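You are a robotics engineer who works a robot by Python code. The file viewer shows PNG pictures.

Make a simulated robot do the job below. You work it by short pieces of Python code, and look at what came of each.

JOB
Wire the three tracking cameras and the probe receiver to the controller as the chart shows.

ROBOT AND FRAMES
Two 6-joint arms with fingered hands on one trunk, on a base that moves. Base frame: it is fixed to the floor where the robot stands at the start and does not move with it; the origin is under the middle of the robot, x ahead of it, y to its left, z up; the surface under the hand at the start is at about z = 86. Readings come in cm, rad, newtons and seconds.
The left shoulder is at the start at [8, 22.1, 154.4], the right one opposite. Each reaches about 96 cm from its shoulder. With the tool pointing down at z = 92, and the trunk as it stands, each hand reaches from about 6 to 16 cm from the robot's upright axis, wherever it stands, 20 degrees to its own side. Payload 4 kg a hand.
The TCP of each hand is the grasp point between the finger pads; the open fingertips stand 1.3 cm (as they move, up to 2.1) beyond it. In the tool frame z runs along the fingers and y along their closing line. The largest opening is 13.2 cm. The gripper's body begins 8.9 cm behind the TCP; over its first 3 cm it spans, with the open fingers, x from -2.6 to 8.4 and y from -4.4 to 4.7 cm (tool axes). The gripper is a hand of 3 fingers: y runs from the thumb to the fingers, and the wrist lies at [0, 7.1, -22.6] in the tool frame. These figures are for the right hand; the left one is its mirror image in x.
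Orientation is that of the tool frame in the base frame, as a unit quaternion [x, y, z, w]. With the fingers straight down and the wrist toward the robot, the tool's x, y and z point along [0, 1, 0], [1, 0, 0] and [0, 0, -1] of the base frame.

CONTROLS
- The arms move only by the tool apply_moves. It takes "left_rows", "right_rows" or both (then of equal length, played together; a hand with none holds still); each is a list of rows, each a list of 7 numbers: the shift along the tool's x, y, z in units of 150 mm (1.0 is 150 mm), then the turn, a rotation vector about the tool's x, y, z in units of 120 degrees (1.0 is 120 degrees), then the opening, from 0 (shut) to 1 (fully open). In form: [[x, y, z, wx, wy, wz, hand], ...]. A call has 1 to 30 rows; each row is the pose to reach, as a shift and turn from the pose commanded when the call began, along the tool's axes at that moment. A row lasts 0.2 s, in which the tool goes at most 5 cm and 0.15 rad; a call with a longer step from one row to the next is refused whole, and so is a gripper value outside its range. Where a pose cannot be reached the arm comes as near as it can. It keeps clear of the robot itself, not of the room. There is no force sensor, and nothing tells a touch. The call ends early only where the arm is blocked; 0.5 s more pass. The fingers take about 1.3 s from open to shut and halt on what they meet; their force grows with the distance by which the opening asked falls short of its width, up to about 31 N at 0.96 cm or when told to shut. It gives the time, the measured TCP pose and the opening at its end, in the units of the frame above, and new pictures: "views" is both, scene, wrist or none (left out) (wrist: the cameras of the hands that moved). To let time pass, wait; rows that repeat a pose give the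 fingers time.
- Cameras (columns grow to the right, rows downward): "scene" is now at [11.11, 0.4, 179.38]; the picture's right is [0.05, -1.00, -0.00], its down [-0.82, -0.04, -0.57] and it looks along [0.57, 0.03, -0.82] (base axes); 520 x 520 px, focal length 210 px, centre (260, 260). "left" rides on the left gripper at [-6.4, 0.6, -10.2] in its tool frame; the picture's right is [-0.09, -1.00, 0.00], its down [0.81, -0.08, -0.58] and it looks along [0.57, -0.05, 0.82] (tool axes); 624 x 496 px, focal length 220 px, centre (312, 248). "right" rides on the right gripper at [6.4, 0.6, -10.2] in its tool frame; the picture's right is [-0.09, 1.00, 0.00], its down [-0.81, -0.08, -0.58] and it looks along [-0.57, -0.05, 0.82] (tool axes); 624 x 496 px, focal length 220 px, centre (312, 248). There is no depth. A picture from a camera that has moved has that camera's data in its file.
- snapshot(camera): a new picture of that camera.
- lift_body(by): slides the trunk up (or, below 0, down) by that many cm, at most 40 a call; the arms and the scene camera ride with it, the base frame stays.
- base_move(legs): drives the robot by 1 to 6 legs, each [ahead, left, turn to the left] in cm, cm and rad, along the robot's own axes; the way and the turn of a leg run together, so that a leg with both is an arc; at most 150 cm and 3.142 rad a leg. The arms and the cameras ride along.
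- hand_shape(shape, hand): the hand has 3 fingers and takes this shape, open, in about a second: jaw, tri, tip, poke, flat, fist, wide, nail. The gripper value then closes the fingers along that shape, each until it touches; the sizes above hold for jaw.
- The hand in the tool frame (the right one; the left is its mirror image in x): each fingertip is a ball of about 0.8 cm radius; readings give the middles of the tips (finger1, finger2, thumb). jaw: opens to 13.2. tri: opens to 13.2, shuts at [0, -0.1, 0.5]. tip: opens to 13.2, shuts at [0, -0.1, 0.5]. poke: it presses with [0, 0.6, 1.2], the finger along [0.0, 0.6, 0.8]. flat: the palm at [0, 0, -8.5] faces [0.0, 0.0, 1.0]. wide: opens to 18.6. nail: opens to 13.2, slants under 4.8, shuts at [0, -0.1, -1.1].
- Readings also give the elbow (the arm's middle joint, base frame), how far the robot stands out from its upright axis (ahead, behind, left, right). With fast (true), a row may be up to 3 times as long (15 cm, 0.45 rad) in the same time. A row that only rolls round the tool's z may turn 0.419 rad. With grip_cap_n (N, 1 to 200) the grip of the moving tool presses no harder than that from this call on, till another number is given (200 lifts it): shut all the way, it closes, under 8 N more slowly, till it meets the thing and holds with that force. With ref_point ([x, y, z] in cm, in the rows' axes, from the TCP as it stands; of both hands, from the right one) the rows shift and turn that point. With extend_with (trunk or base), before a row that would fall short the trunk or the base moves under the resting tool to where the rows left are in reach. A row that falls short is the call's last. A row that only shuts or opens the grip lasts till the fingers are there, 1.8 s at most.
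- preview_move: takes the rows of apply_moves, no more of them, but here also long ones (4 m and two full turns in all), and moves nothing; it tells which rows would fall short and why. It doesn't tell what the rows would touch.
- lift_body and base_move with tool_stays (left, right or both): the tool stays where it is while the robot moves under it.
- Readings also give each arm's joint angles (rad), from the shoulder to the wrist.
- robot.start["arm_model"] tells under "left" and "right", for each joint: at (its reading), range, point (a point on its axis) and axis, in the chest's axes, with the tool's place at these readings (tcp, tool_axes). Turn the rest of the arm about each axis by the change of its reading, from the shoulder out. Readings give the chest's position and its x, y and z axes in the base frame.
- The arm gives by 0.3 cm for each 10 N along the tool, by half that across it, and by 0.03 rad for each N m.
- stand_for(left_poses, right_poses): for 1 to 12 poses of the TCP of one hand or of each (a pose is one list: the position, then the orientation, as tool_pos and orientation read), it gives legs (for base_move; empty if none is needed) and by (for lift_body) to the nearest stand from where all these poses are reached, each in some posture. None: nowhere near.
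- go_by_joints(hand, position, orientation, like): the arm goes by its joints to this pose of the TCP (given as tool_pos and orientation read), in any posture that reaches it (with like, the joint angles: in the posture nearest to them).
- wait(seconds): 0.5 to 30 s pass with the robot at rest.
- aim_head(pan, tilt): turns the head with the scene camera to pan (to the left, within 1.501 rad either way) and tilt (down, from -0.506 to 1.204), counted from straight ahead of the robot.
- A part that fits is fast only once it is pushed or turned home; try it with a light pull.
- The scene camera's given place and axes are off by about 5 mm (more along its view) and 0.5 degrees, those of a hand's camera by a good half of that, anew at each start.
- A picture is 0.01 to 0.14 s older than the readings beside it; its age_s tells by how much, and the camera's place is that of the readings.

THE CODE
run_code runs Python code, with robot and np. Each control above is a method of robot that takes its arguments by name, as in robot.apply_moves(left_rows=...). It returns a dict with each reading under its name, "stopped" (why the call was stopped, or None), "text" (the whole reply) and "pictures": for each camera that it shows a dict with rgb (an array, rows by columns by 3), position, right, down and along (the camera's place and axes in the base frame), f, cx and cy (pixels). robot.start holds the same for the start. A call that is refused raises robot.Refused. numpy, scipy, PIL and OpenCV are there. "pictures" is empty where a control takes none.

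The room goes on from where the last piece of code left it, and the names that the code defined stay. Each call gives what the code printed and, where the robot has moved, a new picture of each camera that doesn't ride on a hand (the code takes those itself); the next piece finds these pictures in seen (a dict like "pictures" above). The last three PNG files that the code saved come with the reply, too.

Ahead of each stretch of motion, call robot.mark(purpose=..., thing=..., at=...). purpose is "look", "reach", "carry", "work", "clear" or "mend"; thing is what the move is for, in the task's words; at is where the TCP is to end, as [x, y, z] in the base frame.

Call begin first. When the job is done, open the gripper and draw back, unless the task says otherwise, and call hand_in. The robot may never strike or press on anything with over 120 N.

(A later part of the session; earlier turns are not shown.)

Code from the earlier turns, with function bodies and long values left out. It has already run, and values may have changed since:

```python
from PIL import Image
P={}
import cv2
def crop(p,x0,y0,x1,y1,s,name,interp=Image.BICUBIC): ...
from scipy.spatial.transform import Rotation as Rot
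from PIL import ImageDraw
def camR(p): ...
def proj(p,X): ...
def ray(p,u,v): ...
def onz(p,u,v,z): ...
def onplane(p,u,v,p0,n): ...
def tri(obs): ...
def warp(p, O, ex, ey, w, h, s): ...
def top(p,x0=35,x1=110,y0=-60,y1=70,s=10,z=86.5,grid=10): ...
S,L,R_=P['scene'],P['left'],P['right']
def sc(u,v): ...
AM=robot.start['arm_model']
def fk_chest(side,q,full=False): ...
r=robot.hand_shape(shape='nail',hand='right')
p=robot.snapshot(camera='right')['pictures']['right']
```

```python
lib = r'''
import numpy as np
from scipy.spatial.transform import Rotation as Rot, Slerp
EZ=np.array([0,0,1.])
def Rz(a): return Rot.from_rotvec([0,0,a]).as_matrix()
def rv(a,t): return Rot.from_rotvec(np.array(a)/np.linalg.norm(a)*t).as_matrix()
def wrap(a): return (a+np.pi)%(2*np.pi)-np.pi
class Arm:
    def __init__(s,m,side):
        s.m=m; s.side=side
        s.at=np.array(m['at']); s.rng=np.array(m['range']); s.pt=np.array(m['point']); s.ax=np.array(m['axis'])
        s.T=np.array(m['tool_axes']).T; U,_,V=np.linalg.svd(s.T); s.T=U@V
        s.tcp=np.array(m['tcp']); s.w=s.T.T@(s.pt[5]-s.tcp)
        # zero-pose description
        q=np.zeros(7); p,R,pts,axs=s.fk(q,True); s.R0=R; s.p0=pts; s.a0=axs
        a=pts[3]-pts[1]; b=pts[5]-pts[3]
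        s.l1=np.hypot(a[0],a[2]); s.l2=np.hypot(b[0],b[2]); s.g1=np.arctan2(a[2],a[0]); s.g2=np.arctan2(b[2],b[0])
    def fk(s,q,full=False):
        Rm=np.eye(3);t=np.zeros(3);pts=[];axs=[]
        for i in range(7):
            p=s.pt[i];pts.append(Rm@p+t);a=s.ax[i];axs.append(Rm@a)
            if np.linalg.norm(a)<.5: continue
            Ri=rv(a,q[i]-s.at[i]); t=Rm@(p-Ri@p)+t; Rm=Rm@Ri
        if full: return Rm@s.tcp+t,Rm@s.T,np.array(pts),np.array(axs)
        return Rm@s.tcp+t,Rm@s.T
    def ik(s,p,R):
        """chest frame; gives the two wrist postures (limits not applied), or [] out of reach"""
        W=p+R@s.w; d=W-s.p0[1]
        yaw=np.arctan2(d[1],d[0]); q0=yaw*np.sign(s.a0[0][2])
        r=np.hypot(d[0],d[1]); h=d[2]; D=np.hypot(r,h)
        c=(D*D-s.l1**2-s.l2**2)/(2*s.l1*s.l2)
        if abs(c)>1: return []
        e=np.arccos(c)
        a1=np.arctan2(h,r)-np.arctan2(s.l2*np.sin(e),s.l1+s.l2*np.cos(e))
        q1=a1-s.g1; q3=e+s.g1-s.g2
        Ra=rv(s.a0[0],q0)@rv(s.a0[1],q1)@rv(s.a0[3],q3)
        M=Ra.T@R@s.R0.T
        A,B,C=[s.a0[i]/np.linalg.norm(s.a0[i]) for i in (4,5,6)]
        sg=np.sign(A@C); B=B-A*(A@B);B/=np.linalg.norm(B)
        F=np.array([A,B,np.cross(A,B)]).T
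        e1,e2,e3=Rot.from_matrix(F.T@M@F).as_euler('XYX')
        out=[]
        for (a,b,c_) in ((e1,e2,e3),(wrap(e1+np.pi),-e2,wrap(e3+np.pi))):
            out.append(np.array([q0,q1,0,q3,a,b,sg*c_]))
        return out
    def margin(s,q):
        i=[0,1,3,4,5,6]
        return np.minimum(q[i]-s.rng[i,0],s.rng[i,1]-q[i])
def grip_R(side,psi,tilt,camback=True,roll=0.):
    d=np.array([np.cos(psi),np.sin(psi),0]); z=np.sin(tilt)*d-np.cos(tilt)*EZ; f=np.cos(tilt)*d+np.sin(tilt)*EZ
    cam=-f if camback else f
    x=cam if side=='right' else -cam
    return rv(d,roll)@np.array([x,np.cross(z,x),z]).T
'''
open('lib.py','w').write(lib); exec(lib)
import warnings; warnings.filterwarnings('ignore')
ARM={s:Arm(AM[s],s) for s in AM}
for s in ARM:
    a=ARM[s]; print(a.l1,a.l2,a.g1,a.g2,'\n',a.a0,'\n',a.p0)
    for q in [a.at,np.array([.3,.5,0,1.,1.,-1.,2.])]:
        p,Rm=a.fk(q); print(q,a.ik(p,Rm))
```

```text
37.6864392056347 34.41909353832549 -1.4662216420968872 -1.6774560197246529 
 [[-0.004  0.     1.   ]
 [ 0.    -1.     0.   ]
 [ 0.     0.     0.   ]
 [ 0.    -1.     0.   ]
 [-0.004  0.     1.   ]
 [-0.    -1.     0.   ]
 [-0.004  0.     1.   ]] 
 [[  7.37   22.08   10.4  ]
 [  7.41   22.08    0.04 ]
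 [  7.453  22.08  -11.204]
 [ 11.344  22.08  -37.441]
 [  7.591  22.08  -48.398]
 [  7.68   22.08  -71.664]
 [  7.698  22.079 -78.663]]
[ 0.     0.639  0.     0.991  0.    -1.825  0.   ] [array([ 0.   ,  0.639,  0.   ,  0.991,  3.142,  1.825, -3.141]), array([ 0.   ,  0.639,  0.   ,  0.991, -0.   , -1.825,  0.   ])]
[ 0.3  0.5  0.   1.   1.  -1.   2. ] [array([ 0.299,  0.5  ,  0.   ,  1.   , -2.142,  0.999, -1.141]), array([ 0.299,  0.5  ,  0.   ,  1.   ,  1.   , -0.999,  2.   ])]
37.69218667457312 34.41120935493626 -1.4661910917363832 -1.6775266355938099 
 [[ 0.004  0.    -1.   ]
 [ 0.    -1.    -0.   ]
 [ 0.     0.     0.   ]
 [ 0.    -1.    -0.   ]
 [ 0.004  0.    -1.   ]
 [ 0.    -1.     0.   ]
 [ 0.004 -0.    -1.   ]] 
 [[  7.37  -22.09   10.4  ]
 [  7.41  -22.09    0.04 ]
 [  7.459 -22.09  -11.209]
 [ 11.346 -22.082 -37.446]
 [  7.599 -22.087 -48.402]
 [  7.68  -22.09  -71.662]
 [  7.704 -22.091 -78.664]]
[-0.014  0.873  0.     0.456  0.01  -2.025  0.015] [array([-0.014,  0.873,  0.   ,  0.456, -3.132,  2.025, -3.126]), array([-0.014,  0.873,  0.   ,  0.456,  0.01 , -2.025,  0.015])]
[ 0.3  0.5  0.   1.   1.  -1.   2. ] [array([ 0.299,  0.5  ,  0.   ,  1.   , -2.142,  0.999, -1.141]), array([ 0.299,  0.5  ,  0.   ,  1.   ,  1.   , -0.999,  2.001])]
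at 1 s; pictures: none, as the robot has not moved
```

```python
H=np.radians(-14.0); RH=Rz(H)
def w2r(X): return np.asarray(X,float)@RH
def r2w(X): return np.asarray(X,float)@RH.T
CH0=Rot.from_rotvec([0,-0.0038,0]).as_matrix()
def sols(side,stand,p,Rm):
    # stand (n,u,heading_rel,chest z) ; p,Rm in rig frame
    Rb=Rz(stand[2]); C=Rb@CH0; c=np.array([stand[0],stand[1],stand[3]])+Rb@np.array([0.73,0,0])
    return ARM[side].ik(C.T@(np.array(p)-c),C.T@Rm)
def best(side,stand,p,Rm):
    o=[(ARM[side].margin(q).min(),q) for q in sols(side,stand,p,Rm)]
    return o
plugs={'R1':(62.5,59,100),'R2':(72.5,7,-113),'R3':(53.5,-38,155),'B1':(74.5,33.5,-113),'B2':(81,-3.5,-88),'B3':(75,-15,62),'Y1':(89,43.5,-155),'Y2':(70,22,80),'Y3':(61.5,-11,135),'G':(88,32.5,75)}
tilt=np.radians(30)
for stand in [(12,22,0,145),(16,22,0,150)]:
    print('stand',stand)
    for k,(x,y,a) in plugs.items():
        p=w2r([x,y,86.5]); psi=np.radians(a)-H
        for side in ARM:
            o=best(side,stand,p,grip_R(side,psi,tilt))
            print(k,p.round(0),side,[ (round(m,2),q.round(1).tolist()) for m,q in o if m>0])
    for u,z in [(58,102),(50,90),(24,102),(24,90),(3,102),(-12,102)]:
        for side in ARM:
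            o=best(side,stand,[84,u,z],grip_R(side,0,tilt))
            print(u,z,side,[ (round(m,2),q.round(1).tolist()) for m,q in o if m>0])
```

```text
stand (12, 22, 0, 145)
R1 [46. 72. 86.] left []
R1 [46. 72. 86.] right []
R2 [69. 24. 86.] left [(np.float64(0.22), [-0.2, 0.1, 0.0, 1.4, -2.6, 0.9, 0.0])]
R2 [69. 24. 86.] right []
R3 [ 61. -24.  86.] left []
R3 [ 61. -24.  86.] right [(np.float64(0.14), [0.6, 0.8, 0.0, 0.3, -2.7, 1.9, -1.8]), (np.float64(0.14), [0.6, 0.8, 0.0, 0.3, 0.5, -1.9, 1.4])]
B1 [64. 51. 86.] left [(np.float64(0.51), [0.5, 0.1, 0.0, 1.5, -2.4, 1.3, -0.5]), (np.float64(0.38), [0.5, 0.1, 0.0, 1.5, 0.8, -1.3, 2.6])]
B1 [64. 51. 86.] right []
B2 [79. 16. 86.] left [(np.float64(0.77), [-0.4, 0.4, 0.0, 1.1, -0.1, -0.7, -2.2])]
B2 [79. 16. 86.] right []
B3 [76.  4. 86.] left []
B3 [76.  4. 86.] right [(np.float64(0.14), [0.1, 0.2, 0.0, 1.3, -2.7, 0.8, 0.2]), (np.float64(0.01), [0.1, 0.2, 0.0, 1.3, 0.4, -0.8, -3.0])]
Y1 [76. 64. 86.] left []
Y1 [76. 64. 86.] right []
Y2 [63. 38. 86.] left []
Y2 [63. 38. 86.] right [(np.float64(0.64), [-0.6, 0.2, 0.0, 1.4, -0.0, -0.8, -2.4])]
Y3 [62.  4. 86.] left []
Y3 [62.  4. 86.] right [(np.float64(0.33), [0.2, 0.3, 0.0, 1.3, -2.3, 1.7, -1.0]), (np.float64(0.33), [0.2, 0.3, 0.0, 1.3, 0.8, -1.7, 2.2])]
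G [78. 53. 86.] left []
G [78. 53. 86.] right []
58 102 left [(np.float64(0.36), [0.1, 0.4, 0.0, 1.5, 2.5, 1.4, 1.6]), (np.float64(0.64), [0.1, 0.4, 0.0, 1.5, -0.6, -1.4, -1.6])]
58 102 right []
50 90 left [(np.float64(0.49), [-0.0, 0.4, 0.0, 1.2, 2.4, 1.2, 1.9]), (np.float64(0.79), [-0.0, 0.4, 0.0, 1.2, -0.8, -1.2, -1.2])]
50 90 right []
24 102 left [(np.float64(0.32), [-0.5, 0.6, 0.0, 1.2, 2.3, 1.7, 2.1]), (np.float64(0.32), [-0.5, 0.6, 0.0, 1.2, -0.8, -1.7, -1.1])]
24 102 right [(np.float64(0.31), [-0.5, 0.7, 0.0, 1.1, 2.3, 1.7, 2.2]), (np.float64(0.31), [-0.5, 0.7, 0.0, 1.1, -0.9, -1.7, -1.0])]
24 90 left [(np.float64(0.56), [-0.5, 0.6, 0.0, 0.8, 2.3, 1.4, 2.4]), (np.float64(0.56), [-0.5, 0.6, 0.0, 0.8, -0.8, -1.4, -0.8])]
24 90 right [(np.float64(0.54), [-0.5, 0.7, 0.0, 0.6, 2.3, 1.4, 2.5]), (np.float64(0.57), [-0.5, 0.7, 0.0, 0.6, -0.9, -1.4, -0.7])]
3 102 left []
3 102 right [(np.float64(0.44), [-0.2, 0.5, 0.0, 1.5, 2.4, 1.6, 1.8]), (np.float64(0.44), [-0.2, 0.5, 0.0, 1.5, -0.8, -1.6, -1.3])]
-12 102 left []
-12 102 right [(np.float64(0.38), [0.1, 0.4, 0.0, 1.5, 2.5, 1.4, 1.6]), (np.float64(0.61), [0.1, 0.4, 0.0, 1.5, -0.7, -1.4, -1.5])]
stand (16, 22, 0, 150)
R1 [46. 72. 86.] left []
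R1 [46. 72. 86.] right []
R2 [69. 24. 86.] left [(np.float64(0.26), [-0.2, 0.1, 0.0, 1.4, -2.6, 0.8, -0.0])]
R2 [69. 24. 86.] right []
R3 [ 61. -24.  86.] left []
R3 [ 61. -24.  86.] right []
B1 [64. 51. 86.] left [(np.float64(0.55), [0.5, 0.0, 0.0, 1.4, -2.3, 1.2, -0.6]), (np.float64(0.51), [0.5, 0.0, 0.0, 1.4, 0.8, -1.2, 2.5])]
B1 [64. 51. 86.] right []
B2 [79. 16. 86.] left [(np.float64(0.85), [-0.4, 0.3, 0.0, 1.0, -0.2, -0.6, -2.1])]
B2 [79. 16. 86.] right []
B3 [76.  4. 86.] left []
B3 [76.  4. 86.] right [(np.float64(0.2), [0.1, 0.1, 0.0, 1.3, -2.7, 0.7, 0.1])]
Y1 [76. 64. 86.] left []
Y1 [76. 64. 86.] right []
Y2 [63. 38. 86.] left []
Y2 [63. 38. 86.] right [(np.float64(0.74), [-0.7, 0.1, 0.0, 1.4, -0.1, -0.6, -2.3])]
Y3 [62.  4. 86.] left []
Y3 [62.  4. 86.] right [(np.float64(0.4), [0.2, 0.2, 0.0, 1.2, -2.3, 1.6, -1.0]), (np.float64(0.4), [0.2, 0.2, 0.0, 1.2, 0.8, -1.6, 2.1])]
G [78. 53. 86.] left []
G [78. 53. 86.] right []
58 102 left [(np.float64(0.37), [0.1, 0.3, 0.0, 1.5, 2.5, 1.3, 1.6]), (np.float64(0.7), [0.1, 0.3, 0.0, 1.5, -0.6, -1.3, -1.5])]
58 102 right []
50 90 left [(np.float64(0.51), [-0.0, 0.3, 0.0, 1.2, 2.3, 1.2, 2.0]), (np.float64(0.85), [-0.0, 0.3, 0.0, 1.2, -0.8, -1.2, -1.2])]
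50 90 right []
24 102 left [(np.float64(0.33), [-0.5, 0.5, 0.0, 1.3, 2.3, 1.7, 2.1]), (np.float64(0.33), [-0.5, 0.5, 0.0, 1.3, -0.8, -1.7, -1.0])]
24 102 right [(np.float64(0.32), [-0.6, 0.6, 0.0, 1.1, 2.3, 1.7, 2.2]), (np.float64(0.32), [-0.6, 0.6, 0.0, 1.1, -0.8, -1.7, -0.9])]
24 90 left [(np.float64(0.56), [-0.5, 0.5, 0.0, 0.8, 2.3, 1.4, 2.4]), (np.float64(0.59), [-0.5, 0.5, 0.0, 0.8, -0.9, -1.4, -0.7])]
24 90 right [(np.float64(0.46), [-0.6, 0.7, 0.0, 0.6, 2.3, 1.4, 2.5]), (np.float64(0.6), [-0.6, 0.7, 0.0, 0.6, -0.9, -1.4, -0.6])]
3 102 left []
3 102 right [(np.float64(0.49), [-0.2, 0.3, 0.0, 1.5, 2.4, 1.5, 1.9]), (np.float64(0.49), [-0.2, 0.3, 0.0, 1.5, -0.8, -1.5, -1.3])]
-12 102 left []
-12 102 right [(np.float64(0.39), [0.1, 0.3, 0.0, 1.6, 2.5, 1.3, 1.6]), (np.float64(0.68), [0.1, 0.3, 0.0, 1.6, -0.7, -1.3, -1.5])]
at 1 s; pictures: none, as the robot has not moved
```

```python
ST=dict(r)   # latest readings
def upd(r):
    for k,v in r.items():
        if k not in ('pictures','text','stopped'): ST[k]=v
    return r
def meas(side): return np.array(ST[side+'_tool_pos'],float),Rot.from_quat(ST[side+'_orientation']).as_matrix()
def chest():
    C=np.array(ST['chest axes']).T; U,_,V=np.linalg.svd(C); return np.array(ST['chest position'],float),U@V
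CMD={s:meas(s) for s in ARM}; OPEN={'left':1.0,'right':1.0}
def ang(R1,R2): return np.linalg.norm(Rot.from_matrix(R1.T@R2).as_rotvec())
from scipy.ndimage import gaussian_filter1d
def dense(side,wps,blend=1.5,start=None,o0=None):
    # wps: list of (p,R,opening[,speed factor]); gives dense path with a time (in rows) for each sample
    p0,R0=start if start is not None else CMD[side]
    pts=[(p0,R0,OPEN[side] if o0 is None else o0,1.)]+[(np.array(w[0],float),w[1],w[2],w[3] if len(w)>3 else 1.) for w in wps]
    Ps=[];Qs=[];Os=[];dt=0.05
    for a,b in zip(pts[:-1],pts[1:]):
        T=max(np.linalg.norm(b[0]-a[0])/4.2,ang(a[1],b[1])/0.135,abs(b[2]-a[2])/0.16,0.05)/b[3]
        k=max(1,int(np.ceil(T/dt))); t=np.arange(1,k+1)/k
        Ps.append(a[0]+t[:,None]*(b[0]-a[0])); Os.append(a[2]+t*(b[2]-a[2]))
        Qs.append(Slerp([0,1],Rot.from_matrix([a[1],b[1]]))(t).as_quat())
    Ps=np.vstack([p0[None]]+Ps);Os=np.concatenate([[pts[0][2]]]+Os);Qs=np.vstack([Rot.from_matrix(R0).as_quat()[None]]+Qs)
    for i in range(1,len(Qs)):
        if Qs[i]@Qs[i-1]<0: Qs[i]*=-1
    k=max(1,int(blend/dt)); ker=np.ones(k)/k
    def sm(A):
        A=A.reshape(len(A),-1); A=np.vstack([np.repeat(A[:1],k-1,0),A,np.repeat(A[-1:],k-1,0)])
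        return np.stack([np.convolve(A[:,j],ker,'valid') for j in range(A.shape[1])],1)
    Ps,Qs,Os=sm(Ps),sm(Qs),sm(Os)[:,0]
    return Ps,Qs,Os,(len(Ps)-1)*dt
def sample(d,n):
    Ps,Qs,Os,T=d; idx=np.round(np.arange(1,n+1)/n*(len(Ps)-1)).astype(int)
    return [(Ps[i],Rot.from_quat(Qs[i]).as_matrix(),float(np.clip(Os[i],0,1))) for i in idx]
def torows(poses,base):
    p0,R0=base
    return [list(map(float,np.r_[R0.T@(p-p0)/15.,Rot.from_matrix(R0.T@Rm).as_rotvec()/np.radians(120),o])) for p,Rm,o in poses]
def track(side,poses,q=None,ch=None):
    c,C=chest() if ch is None else ch
    q=np.array(ST[side+'_joint angles']) if q is None else q; out=[]
    for p,Rm,o in poses:
        so=ARM[side].ik(C.T@(p-c),C.T@Rm)
        if not so: out.append(None); continue
        so=[q+wrap(s-q) for s in so]; q=min(so,key=lambda s:np.abs(s-q).sum()); out.append(q)
    return out
def plan(blend=1.5,**kw):
    ds={s:dense(s,w,blend) for s,w in kw.items()}
    n=int(np.ceil(max(d[3] for d in ds.values())-1e-6))
    return {s:sample(d,n) for s,d in ds.items()}
def check(pl,verbose=True):
    ok=True
    for s,po in pl.items():
        qs=track(s,po)
        if any(q is None for q in qs): print(s,'OUT OF REACH at',[i for i,q in enumerate(qs) if q is None]); ok=False; continue
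        m=np.array([ARM[s].margin(q) for q in qs]); st=np.abs(np.diff(np.vstack([ST[s+'_joint angles']]+qs),axis=0)).max()
        if verbose or m.min()<0.02: print(s,'rows',len(po),'min margin',m.min(0).round(2),'max step',round(st,2),'end q',qs[-1].round(2))
        if m.min()<0: ok=False
    return ok
LOG=[]
def run(pl,views='none',**kw):
    n=len(next(iter(pl.values()))); i=0
    while i<n:
        j=min(n,i+30)
        # keep the turn from the call's start under about 170 degrees
        for s in pl:
            for k in range(i,j):
                if ang(CMD[s][1],pl[s][k][1])>2.95: j=k;break
        a={s+'_rows':torows(pl[s][i:j],CMD[s]) for s in pl}
        r=upd(robot.apply_moves(views=views if j==n else 'none',**a,**kw))
        for s in pl: CMD[s]=(pl[s][j-1][0].copy(),pl[s][j-1][1].copy()); OPEN[s]=pl[s][j-1][2]
        if r['stopped']:
            print('STOPPED',r['stopped'])
            for s in pl: CMD[s]=meas(s)
            break
        i=j
    for s in pl:
        p,Rm=meas(s); print(s,'t',ST['time_s'],'rig',w2r(p).round(2),'err',w2r(p-CMD[s][0]).round(2),'rot',np.degrees(w2r(Rot.from_matrix(Rm@CMD[s][1].T).as_rotvec())).round(2),'open',ST[s+'_opening'])
    return r
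PICS=[]
def snap(c,tag=''):
    r=robot.snapshot(camera=c); upd(r); p=dict(r['pictures'][c]); p['cam']=c; p['tag']=tag; p['st']={k:v for k,v in ST.items() if k!='arm_model'}
    if c!='scene': p['tool']=meas(c)
    PICS.append(p); p['i']=len(PICS)-1; return p
for c in P:
    P[c]['cam']=c; P[c]['tag']='start'
    if c!='scene': P[c]['tool']=(np.array(robot.start[c+'_tool_pos']),Rot.from_quat(robot.start[c+'_orientation']).as_matrix())
    PICS.append(P[c])
pl=plan(left=[([50,17,107],grip_R('left',0,np.radians(30)),0.2)],right=[([50,-17,107],grip_R('right',0,np.radians(30)),0.2)])
check(pl)
print(robot.preview_move(left_rows=torows(pl['left'],CMD['left']),right_rows=torows(pl['right'],CMD['right']))['text'])
```

```text
left rows 14 min margin [1.49 1.05 0.5  2.02 0.05 1.76] max step 0.12 end q [-0.37 -0.1   0.    2.07 -0.84 -1.71 -1.24]
right rows 14 min margin [ 1.49  1.05  0.43  2.02 -0.21  1.76] max step 0.29 end q [-0.38 -0.1   0.    2.07 -0.84 -1.72 -1.24]
right hand would fall short: row 1, 2, 3, 4, 5, 6, 7, 8, 9, 10, 11, 12, 13, 14 (row 1: joint 5 at its end (1 is at the shoulder); short by 0.5 cm and 0.035 rad; another posture of the arm reaches the last pose; with extend_with the robot looks for a place from which the rows are in reach)
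left fingertips at the last pose, as now bent (base frame): [[48.9, 9.6, 106.0], [51.0, 9.6, 107.2], [49.9, 24.5, 106.7]]
right fingertips at the last pose, as now bent (base frame): [[48.8, -9.6, 106.0], [50.9, -9.6, 107.2], [49.8, -24.5, 106.7]]
at 1 s; pictures: scene
```

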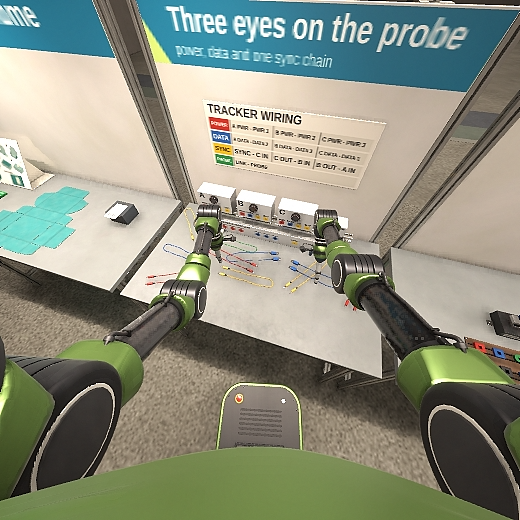

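```python
def fkw(side,q):
    c,C=chest(); p,Rm=ARM[side].fk(q); return C@p+c,C@Rm
def ikw(side,p,Rm):
    c,C=chest(); return ARM[side].ik(C.T@(np.array(p,float)-c),C.T@Rm)
def jwps(side,p1,R1,o1,fam=None,start=None,q0=None,o0=None,k=12):
    p0,R0=CMD[side] if start is None else start
    qa=track(side,[(p0,R0,0)],q=q0)[0]
    so=[s for s in ikw(side,p1,R1) if ARM[side].margin(s).min()>0]
    qb=min(so,key=lambda s:np.abs(s-qa).sum()) if fam is None else [s for s in so if np.sign(s[5])==fam][0]
    o0=OPEN[side] if o0 is None else o0
    w=[(*fkw(side,qa+(qb-qa)*t),o0+(o1-o0)*t) for t in np.arange(1,k)/k]
    return w+[(np.array(p1,float),R1,o1)]
TILT=np.radians(30)
pl=plan(left=jwps('left',[50,21,107],grip_R('left',0,TILT),0.2),right=jwps('right',[50,-21,107],grip_R('right',0,TILT),0.2))
check(pl)
for s in pl: print(np.array([w2r(p[0]) for p in pl[s]]).round(0).tolist())
t=robot.preview_move(left_rows=torows(pl['left'],CMD['left']),right_rows=torows(pl['right'],CMD['right']))['text'];print(t)
if 'short' not in t:
    robot.mark(purpose='reach',thing='plugs of the cords',at=[50,21,107])
    robot.hand_shape(shape='tip',hand='left')
    r=run(pl); print(r['text'])
    a=snap('left');b=snap('right')
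    crop(a,0,0,624,496,2,'a.png');crop(b,0,0,624,496,2,'b.png')
```

```text
Traceback (most recent call last):
  File "code9", line 15, in <module>
    pl=plan(left=jwps('left',[50,21,107],grip_R('left',0,TILT),0.2),right=jwps('right',[50,-21,107],grip_R('right',0,TILT),0.2))
                                                                          ~~~~^^^^^^^^^^^^^^^^^^^^^^^^^^^^^^^^^^^^^^^^^^^^^^^^^
  File "code9", line 10, in jwps
    qb=min(so,key=lambda s:np.abs(s-qa).sum()) if fam is None else [s for s in so if np.sign(s[5])==fam][0]
       ~~~^^^^^^^^^^^^^^^^^^^^^^^^^^^^^^^^^^^^
  File "code9", line 10, in <lambda>
    qb=min(so,key=lambda s:np.abs(s-qa).sum()) if fam is None else [s for s in so if np.sign(s[5])==fam][0]
                                  ~^~~
TypeError: unsupported operand type(s) for -: 'float' and 'NoneType'
at 1 s; pictures: none, as the robot has not moved
```

```python
def chest():
    C=np.array(ST['chest axes']).T; U,_,V=np.linalg.svd(C); C=U@V
    return np.array(ST['chest position'],float)+C@np.array([.45,0,-.28]),C
pl=plan(left=jwps('left',[50,21,107],grip_R('left',0,TILT),0.2),right=jwps('right',[50,-21,107],grip_R('right',0,TILT),0.2))
check(pl)
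for s in pl: print(np.array([w2r(p[0]) for p in pl[s]]).round(0).tolist())
t=robot.preview_move(left_rows=torows(pl['left'],CMD['left']),right_rows=torows(pl['right'],CMD['right']))['text'];print(t)
if 'short' not in t:
    robot.mark(purpose='reach',thing='plugs of the cords',at=[50,21,107])
    robot.hand_shape(shape='tip',hand='left')
    r=run(pl); print(r['text'])
    a=snap('left');b=snap('right')
    crop(a,0,0,624,496,2,'a.png');crop(b,0,0,624,496,2,'b.png')
```

```text
left rows 15 min margin [1.61 1.01 0.45 2.06 0.19 1.68] max step 0.11 end q [-0.26 -0.14  0.    2.12 -0.81 -1.64 -1.32]
right rows 15 min margin [ 1.6   1.01  0.44  2.06 -0.01  1.69] max step 0.14 end q [-0.26 -0.14  0.    2.12 -0.81 -1.65 -1.32]
[[65.0, 39.0, 101.0], [65.0, 38.0, 101.0], [64.0, 37.0, 101.0], [63.0, 36.0, 101.0], [62.0, 36.0, 101.0], [61.0, 35.0, 101.0], [59.0, 34.0, 101.0], [57.0, 33.0, 101.0], [55.0, 33.0, 102.0], [53.0, 33.0, 103.0], [51.0, 32.0, 103.0], [49.0, 32.0, 104.0], [46.0, 32.0, 105.0], [44.0, 32.0, 107.0], [43.0, 32.0, 107.0]]
[[68.0, -5.0, 98.0], [68.0, -4.0, 97.0], [69.0, -4.0, 96.0], [68.0, -3.0, 96.0], [68.0, -3.0, 96.0], [67.0, -3.0, 96.0], [66.0, -3.0, 96.0], [65.0, -3.0, 97.0], [64.0, -3.0, 97.0], [62.0, -3.0, 99.0], [60.0, -4.0, 100.0], [59.0, -5.0, 102.0], [56.0, -6.0, 104.0], [54.0, -8.0, 106.0], [54.0, -8.0, 107.0]]
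every row is in reach
left fingertips at the last pose, as now bent (base frame): [[48.9, 13.6, 106.0], [51.0, 13.6, 107.2], [49.9, 28.5, 106.7]]
right fingertips at the last pose, as now bent (base frame): [[48.8, -13.6, 106.0], [50.9, -13.6, 107.2], [49.8, -28.5, 106.7]]
left t 6.3 rig [ 43.1   32.33 106.93] err [-0.33 -0.15 -0.07] rot [0.19 0.03 0.17] open 2.54
right t 6.3 rig [ 53.41  -8.25 107.04] err [-0.18  0.03  0.04] rot [ 0.03 -0.12 -0.  ] open 2.65
time_s: 6.3
left_tool_pos: [49.64, 20.94, 106.93]
left_orientation: [0.966, 0.001, 0.259, -0.002]
left_opening: 2.54
left_shape: tip
left_fingertips: [[-1.21, 2.14, 0.54], [1.23, 2.11, 0.45], [-0.03, -2.17, 0.41]]
left_joint angles: [-0.267, -0.147, 0.0, 2.115, -0.812, -1.644, -1.309]
left_elbow: [6.39, 22.53, 116.84]
right_tool_pos: [49.83, -20.93, 107.04]
right_orientation: [0.0, 0.966, 0.0, 0.26]
right_opening: 2.65
right_shape: nail
right_fingertips: [[1.25, 2.06, -1.05], [-1.18, 2.0, -1.16], [0.0, -2.21, -1.15]]
right_joint angles: [-0.264, -0.143, 0.0, 2.115, -0.808, -1.642, -1.312]
right_elbow: [6.24, -22.43, 116.82]
left joints allow a turn about the tool's z of: [1.396, -0.524]
right joints allow a turn about the tool's z of: [0.524, -1.396]
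trunk travel left (down, up): [-79.7, 4.3]
robot x, y, heading: [-0.13, 0.0, 0.0]
stands out: [52.2, 29.0, 30.9, 30.9]
chest position: [0.28, -0.01, 154.4]
chest axes: [[1.0, 0.0, -0.0014], [0.0, 1.0, 0.0], [0.0014, 0.0, 1.0]]
head pan, tilt: [0.054, 0.958]
at 6 s; pictures: scene, a.png, b.png
```

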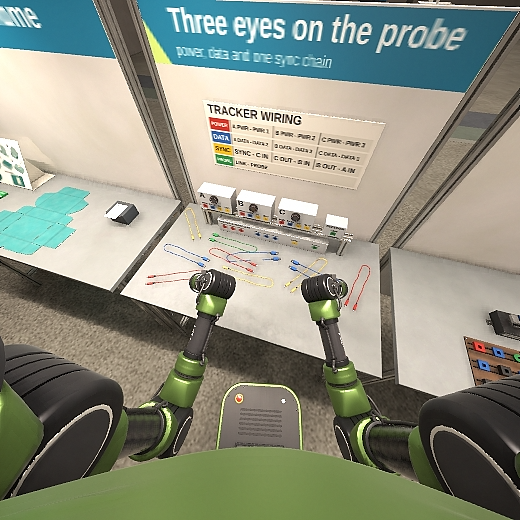

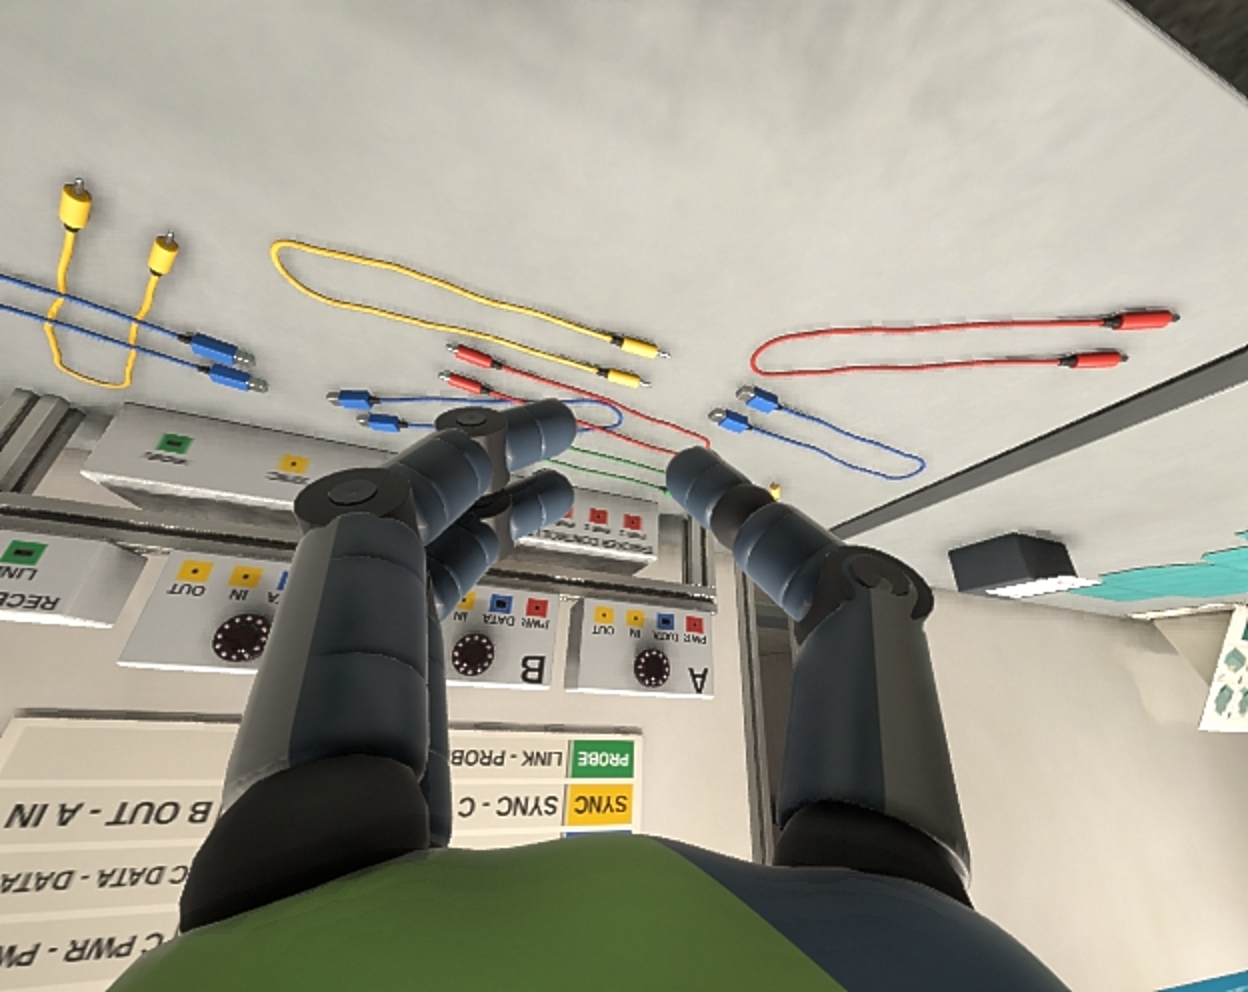

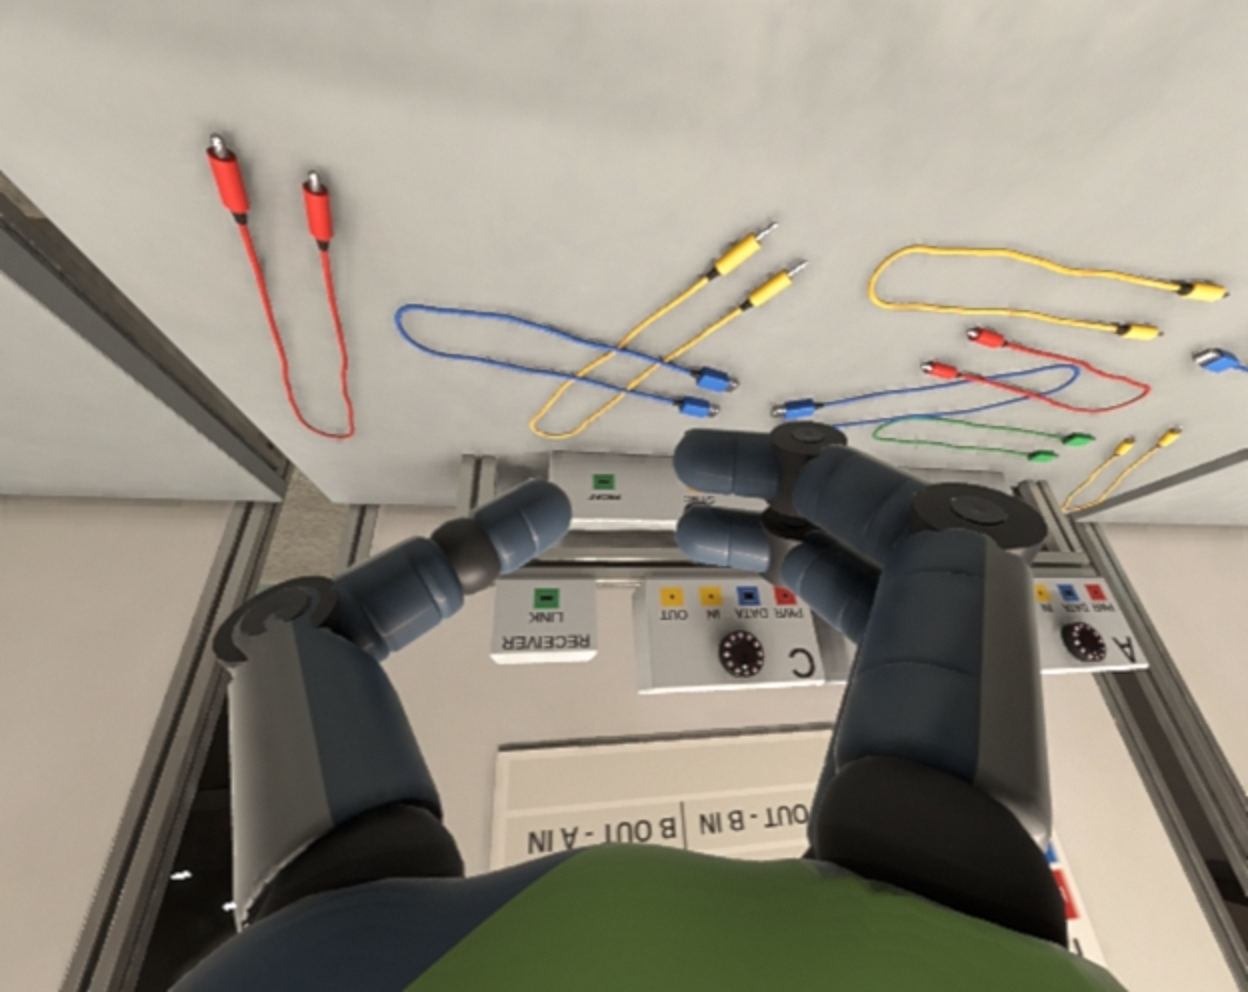

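```python
s1=snap('scene','ready0')
def base_to(n,u,hrel=0.,**kw):
    x,y,h=ST['robot x, y, heading']; T=r2w([n,u,0]); dh=wrap(H+hrel-h)
    d=Rz(-(h+dh/2))@(T-[x,y,0])/np.sinc(dh/2/np.pi)
    c0=np.array([x,y,0]); 
    r=upd(robot.base_move(legs=[[float(d[0]),float(d[1]),float(dh)]],**kw))
    for s in ARM: CMD[s]=meas(s)
    x,y,h=ST['robot x, y, heading']; print('base',w2r([x,y,0]).round(1),round(np.degrees(h-H),2),r['stopped'])
    return r
robot.mark(purpose='reach',thing='cords on the table',at=r2w([64,43,107]).round(1).tolist())
r=base_to(14,22)
a=snap('left','stand107');b=snap('right','stand107')
r=upd(robot.lift_body(by=-9)); print(r['text'])
for s in ARM: CMD[s]=meas(s)
a2=snap('left','stand98');b2=snap('right','stand98'); s2=snap('scene','stand')
def show(p,name,s=2,box=None):
    rgb=p['rgb']; im=Image.fromarray(rgb)
    if box: im=im.crop(box)
    im=im.resize((int(im.width*s),int(im.height*s)),Image.BICUBIC); im.save(name)
show(a2,'a.png');show(b2,'b.png');show(s2,'c.png',4,(110,70,410,330))
```

```text
base [14.4 22.3  0. ] 0.36 None
time_s: 10.7
left_tool_pos: [72.32, 27.26, 98.06]
left_orientation: [0.959, -0.113, 0.258, 0.029]
left_opening: 2.54
left_shape: tip
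left_fingertips: [[-1.21, 2.14, 0.54], [1.23, 2.11, 0.45], [-0.03, -2.17, 0.41]]
left_joint angles: [-0.269, -0.147, 0.0, 2.117, -0.812, -1.646, -1.309]
left_elbow: [30.71, 38.96, 107.98]
right_tool_pos: [62.8, -13.64, 98.21]
right_orientation: [0.114, 0.959, -0.03, 0.257]
right_opening: 2.65
right_shape: nail
right_fingertips: [[1.25, 2.06, -1.05], [-1.18, 2.0, -1.16], [0.0, -2.21, -1.15]]
right_joint angles: [-0.265, -0.145, 0.0, 2.119, -0.808, -1.644, -1.312]
right_elbow: [20.68, -4.85, 107.7]
trunk travel left (down, up): [-70.7, 13.3]
robot x, y, heading: [19.34, 18.13, -0.238]
stands out: [52.1, 29.0, 30.9, 30.9]
chest position: [19.48, 18.28, 145.45]
chest axes: [[0.9725, -0.2328, -0.0016], [0.2328, 0.9725, 0.0], [0.0016, -0.0004, 1.0]]
head pan, tilt: [0.054, 0.958]
at 11 s; pictures: scene, a.png, b.png, c.png
```

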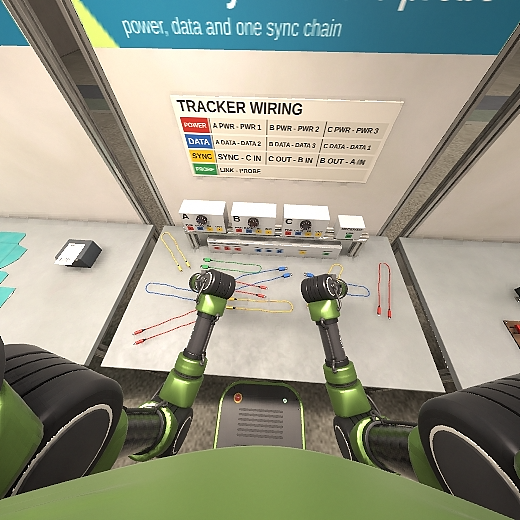

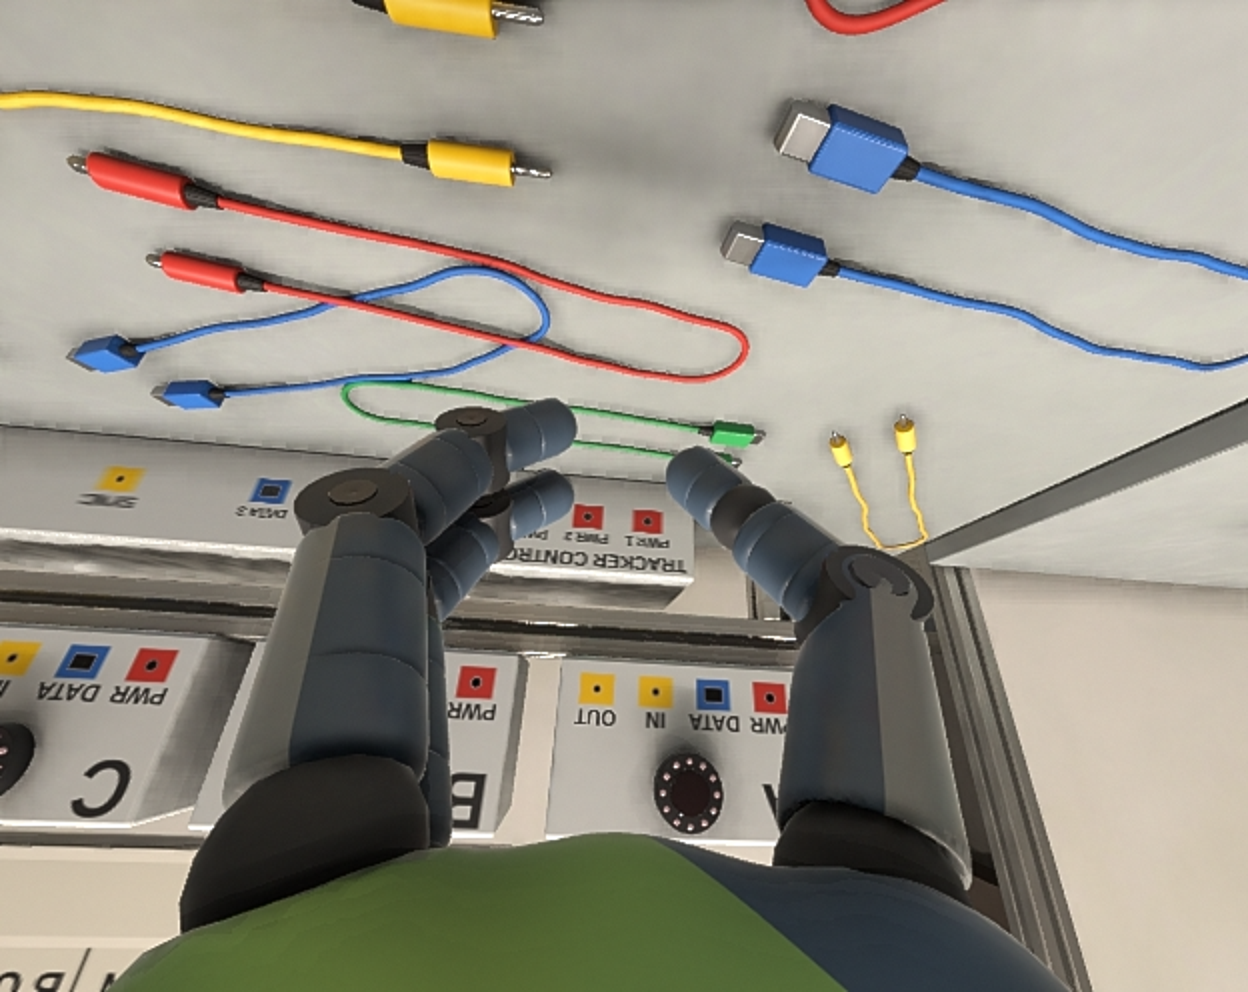

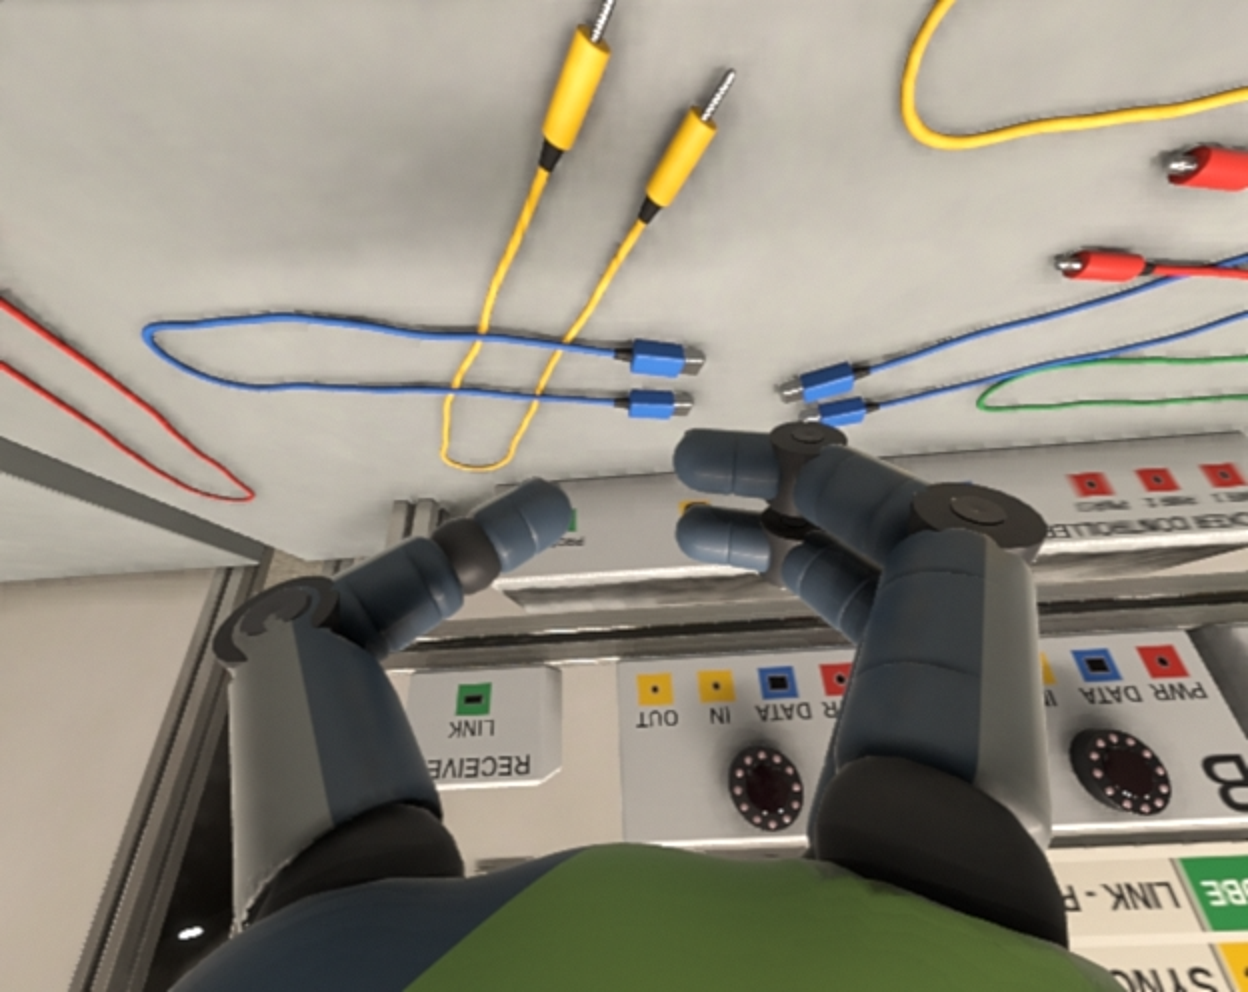

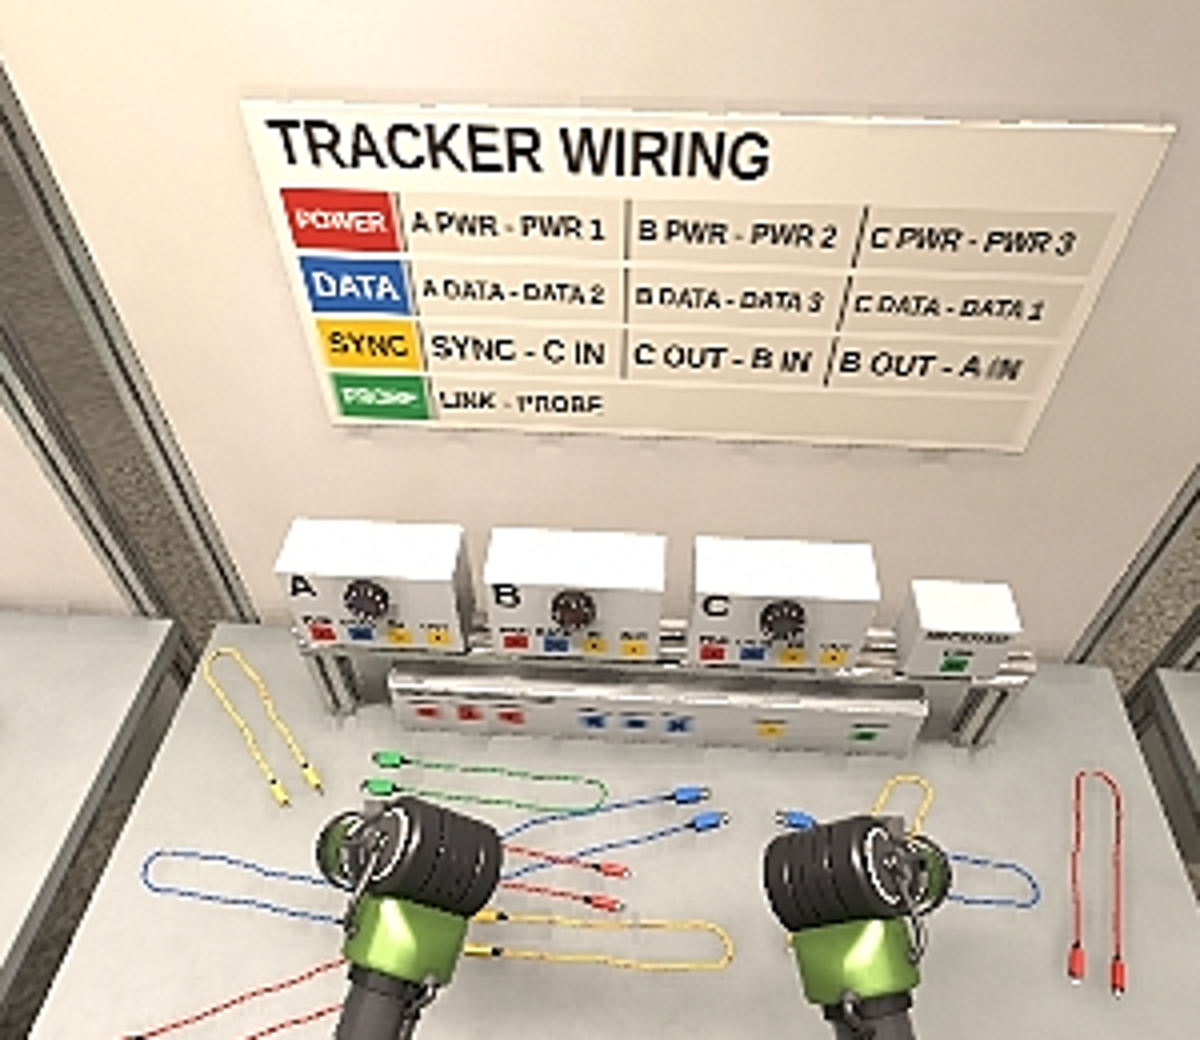

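```python
NV=r2w([1,0,0]);UV=r2w([0,1,0])
clicks={'A PWR':(322,633),'A DATA':(361,635),'A IN':(399,636),'A OUT':(437,637),'B PWR':(516,642),'B DATA':(556,644),'B IN':(594,646),'B OUT':(633,648),
'C PWR':(712,652),'C DATA':(752,654),'C IN':(792,656),'C OUT':(833,657),'LINK':(954,665),
'PWR 1':(428,712),'PWR 2':(470,714),'PWR 3':(511,716),'DATA 1':(594,721),'DATA 2':(636,723),'DATA 3':(678,724),'SYNC':(771,730),'PROBE':(865,735)}
SK0={}
for k,(u,v) in clicks.items():
    n=88.3 if (k[1]==' ' or k=='LINK') else 85.9
    SK0[k]=w2r(onplane(s2,110+u/4,70+v/4,NV*n,NV)); print(k,SK0[k].round(1))
def face(p,n=88.3,u0=-25,u1=70,z0=84,z1=116,s=13):
    return warp(p,r2w([n,u1,z1]),-UV,-EZ,u1-u0,z1-z0,s)
for i,p in enumerate(PICS): print(i,p['cam'],p['tag'],w2r(p['position']).round(1))
Image.fromarray(np.vstack([face(p) for p in (a2,b2,a)])).save('a.png')
Image.fromarray(np.vstack([face(p) for p in (b,PICS[3],PICS[4])])).save('b.png')
```

```text
A PWR [ 88.3  58.1 101.8]
A DATA [ 88.3  53.7 101.8]
A IN [ 88.3  49.4 101.9]
A OUT [ 88.3  45.1 102. ]
B PWR [ 88.3  36.3 101.8]
B DATA [ 88.3  31.9 101.8]
B IN [ 88.3  27.7 101.8]
B OUT [ 88.3  23.4 101.7]
C PWR [ 88.3  14.7 101.7]
C DATA [ 88.3  10.3 101.6]
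C IN [ 88.3   5.9 101.6]
C OUT [ 88.3   1.5 101.8]
LINK [ 88.3 -11.7 101.4]
PWR 1 [85.9 47.5 91.5]
PWR 2 [85.9 42.4 91.5]
PWR 3 [85.9 37.5 91.5]
DATA 1 [85.9 27.6 91.3]
DATA 2 [85.9 22.6 91.3]
DATA 3 [85.9 17.6 91.6]
SYNC [85.9  6.6 91.3]
PROBE [85.9 -4.4 91.2]
0 scene start [ 10.7   3.1 179.4]
1 left start [ 62.6  31.8 110.4]
2 right start [ 67.1   1.4 108.5]
3 left  [ 32.8  29.1 112.5]
4 right  [ 42.9 -10.4 112.5]
5 scene ready0 [ 10.3   3.  179.4]
6 left stand107 [ 52.7  43.  112.6]
7 right stand107 [ 53.5   2.5 112.5]
8 left stand98 [ 52.9  43.1 103.4]
9 right stand98 [ 53.6   2.5 103.6]
10 scene stand [ 24.9  23.  170.5]
at 11 s; pictures: a.png, b.png
```

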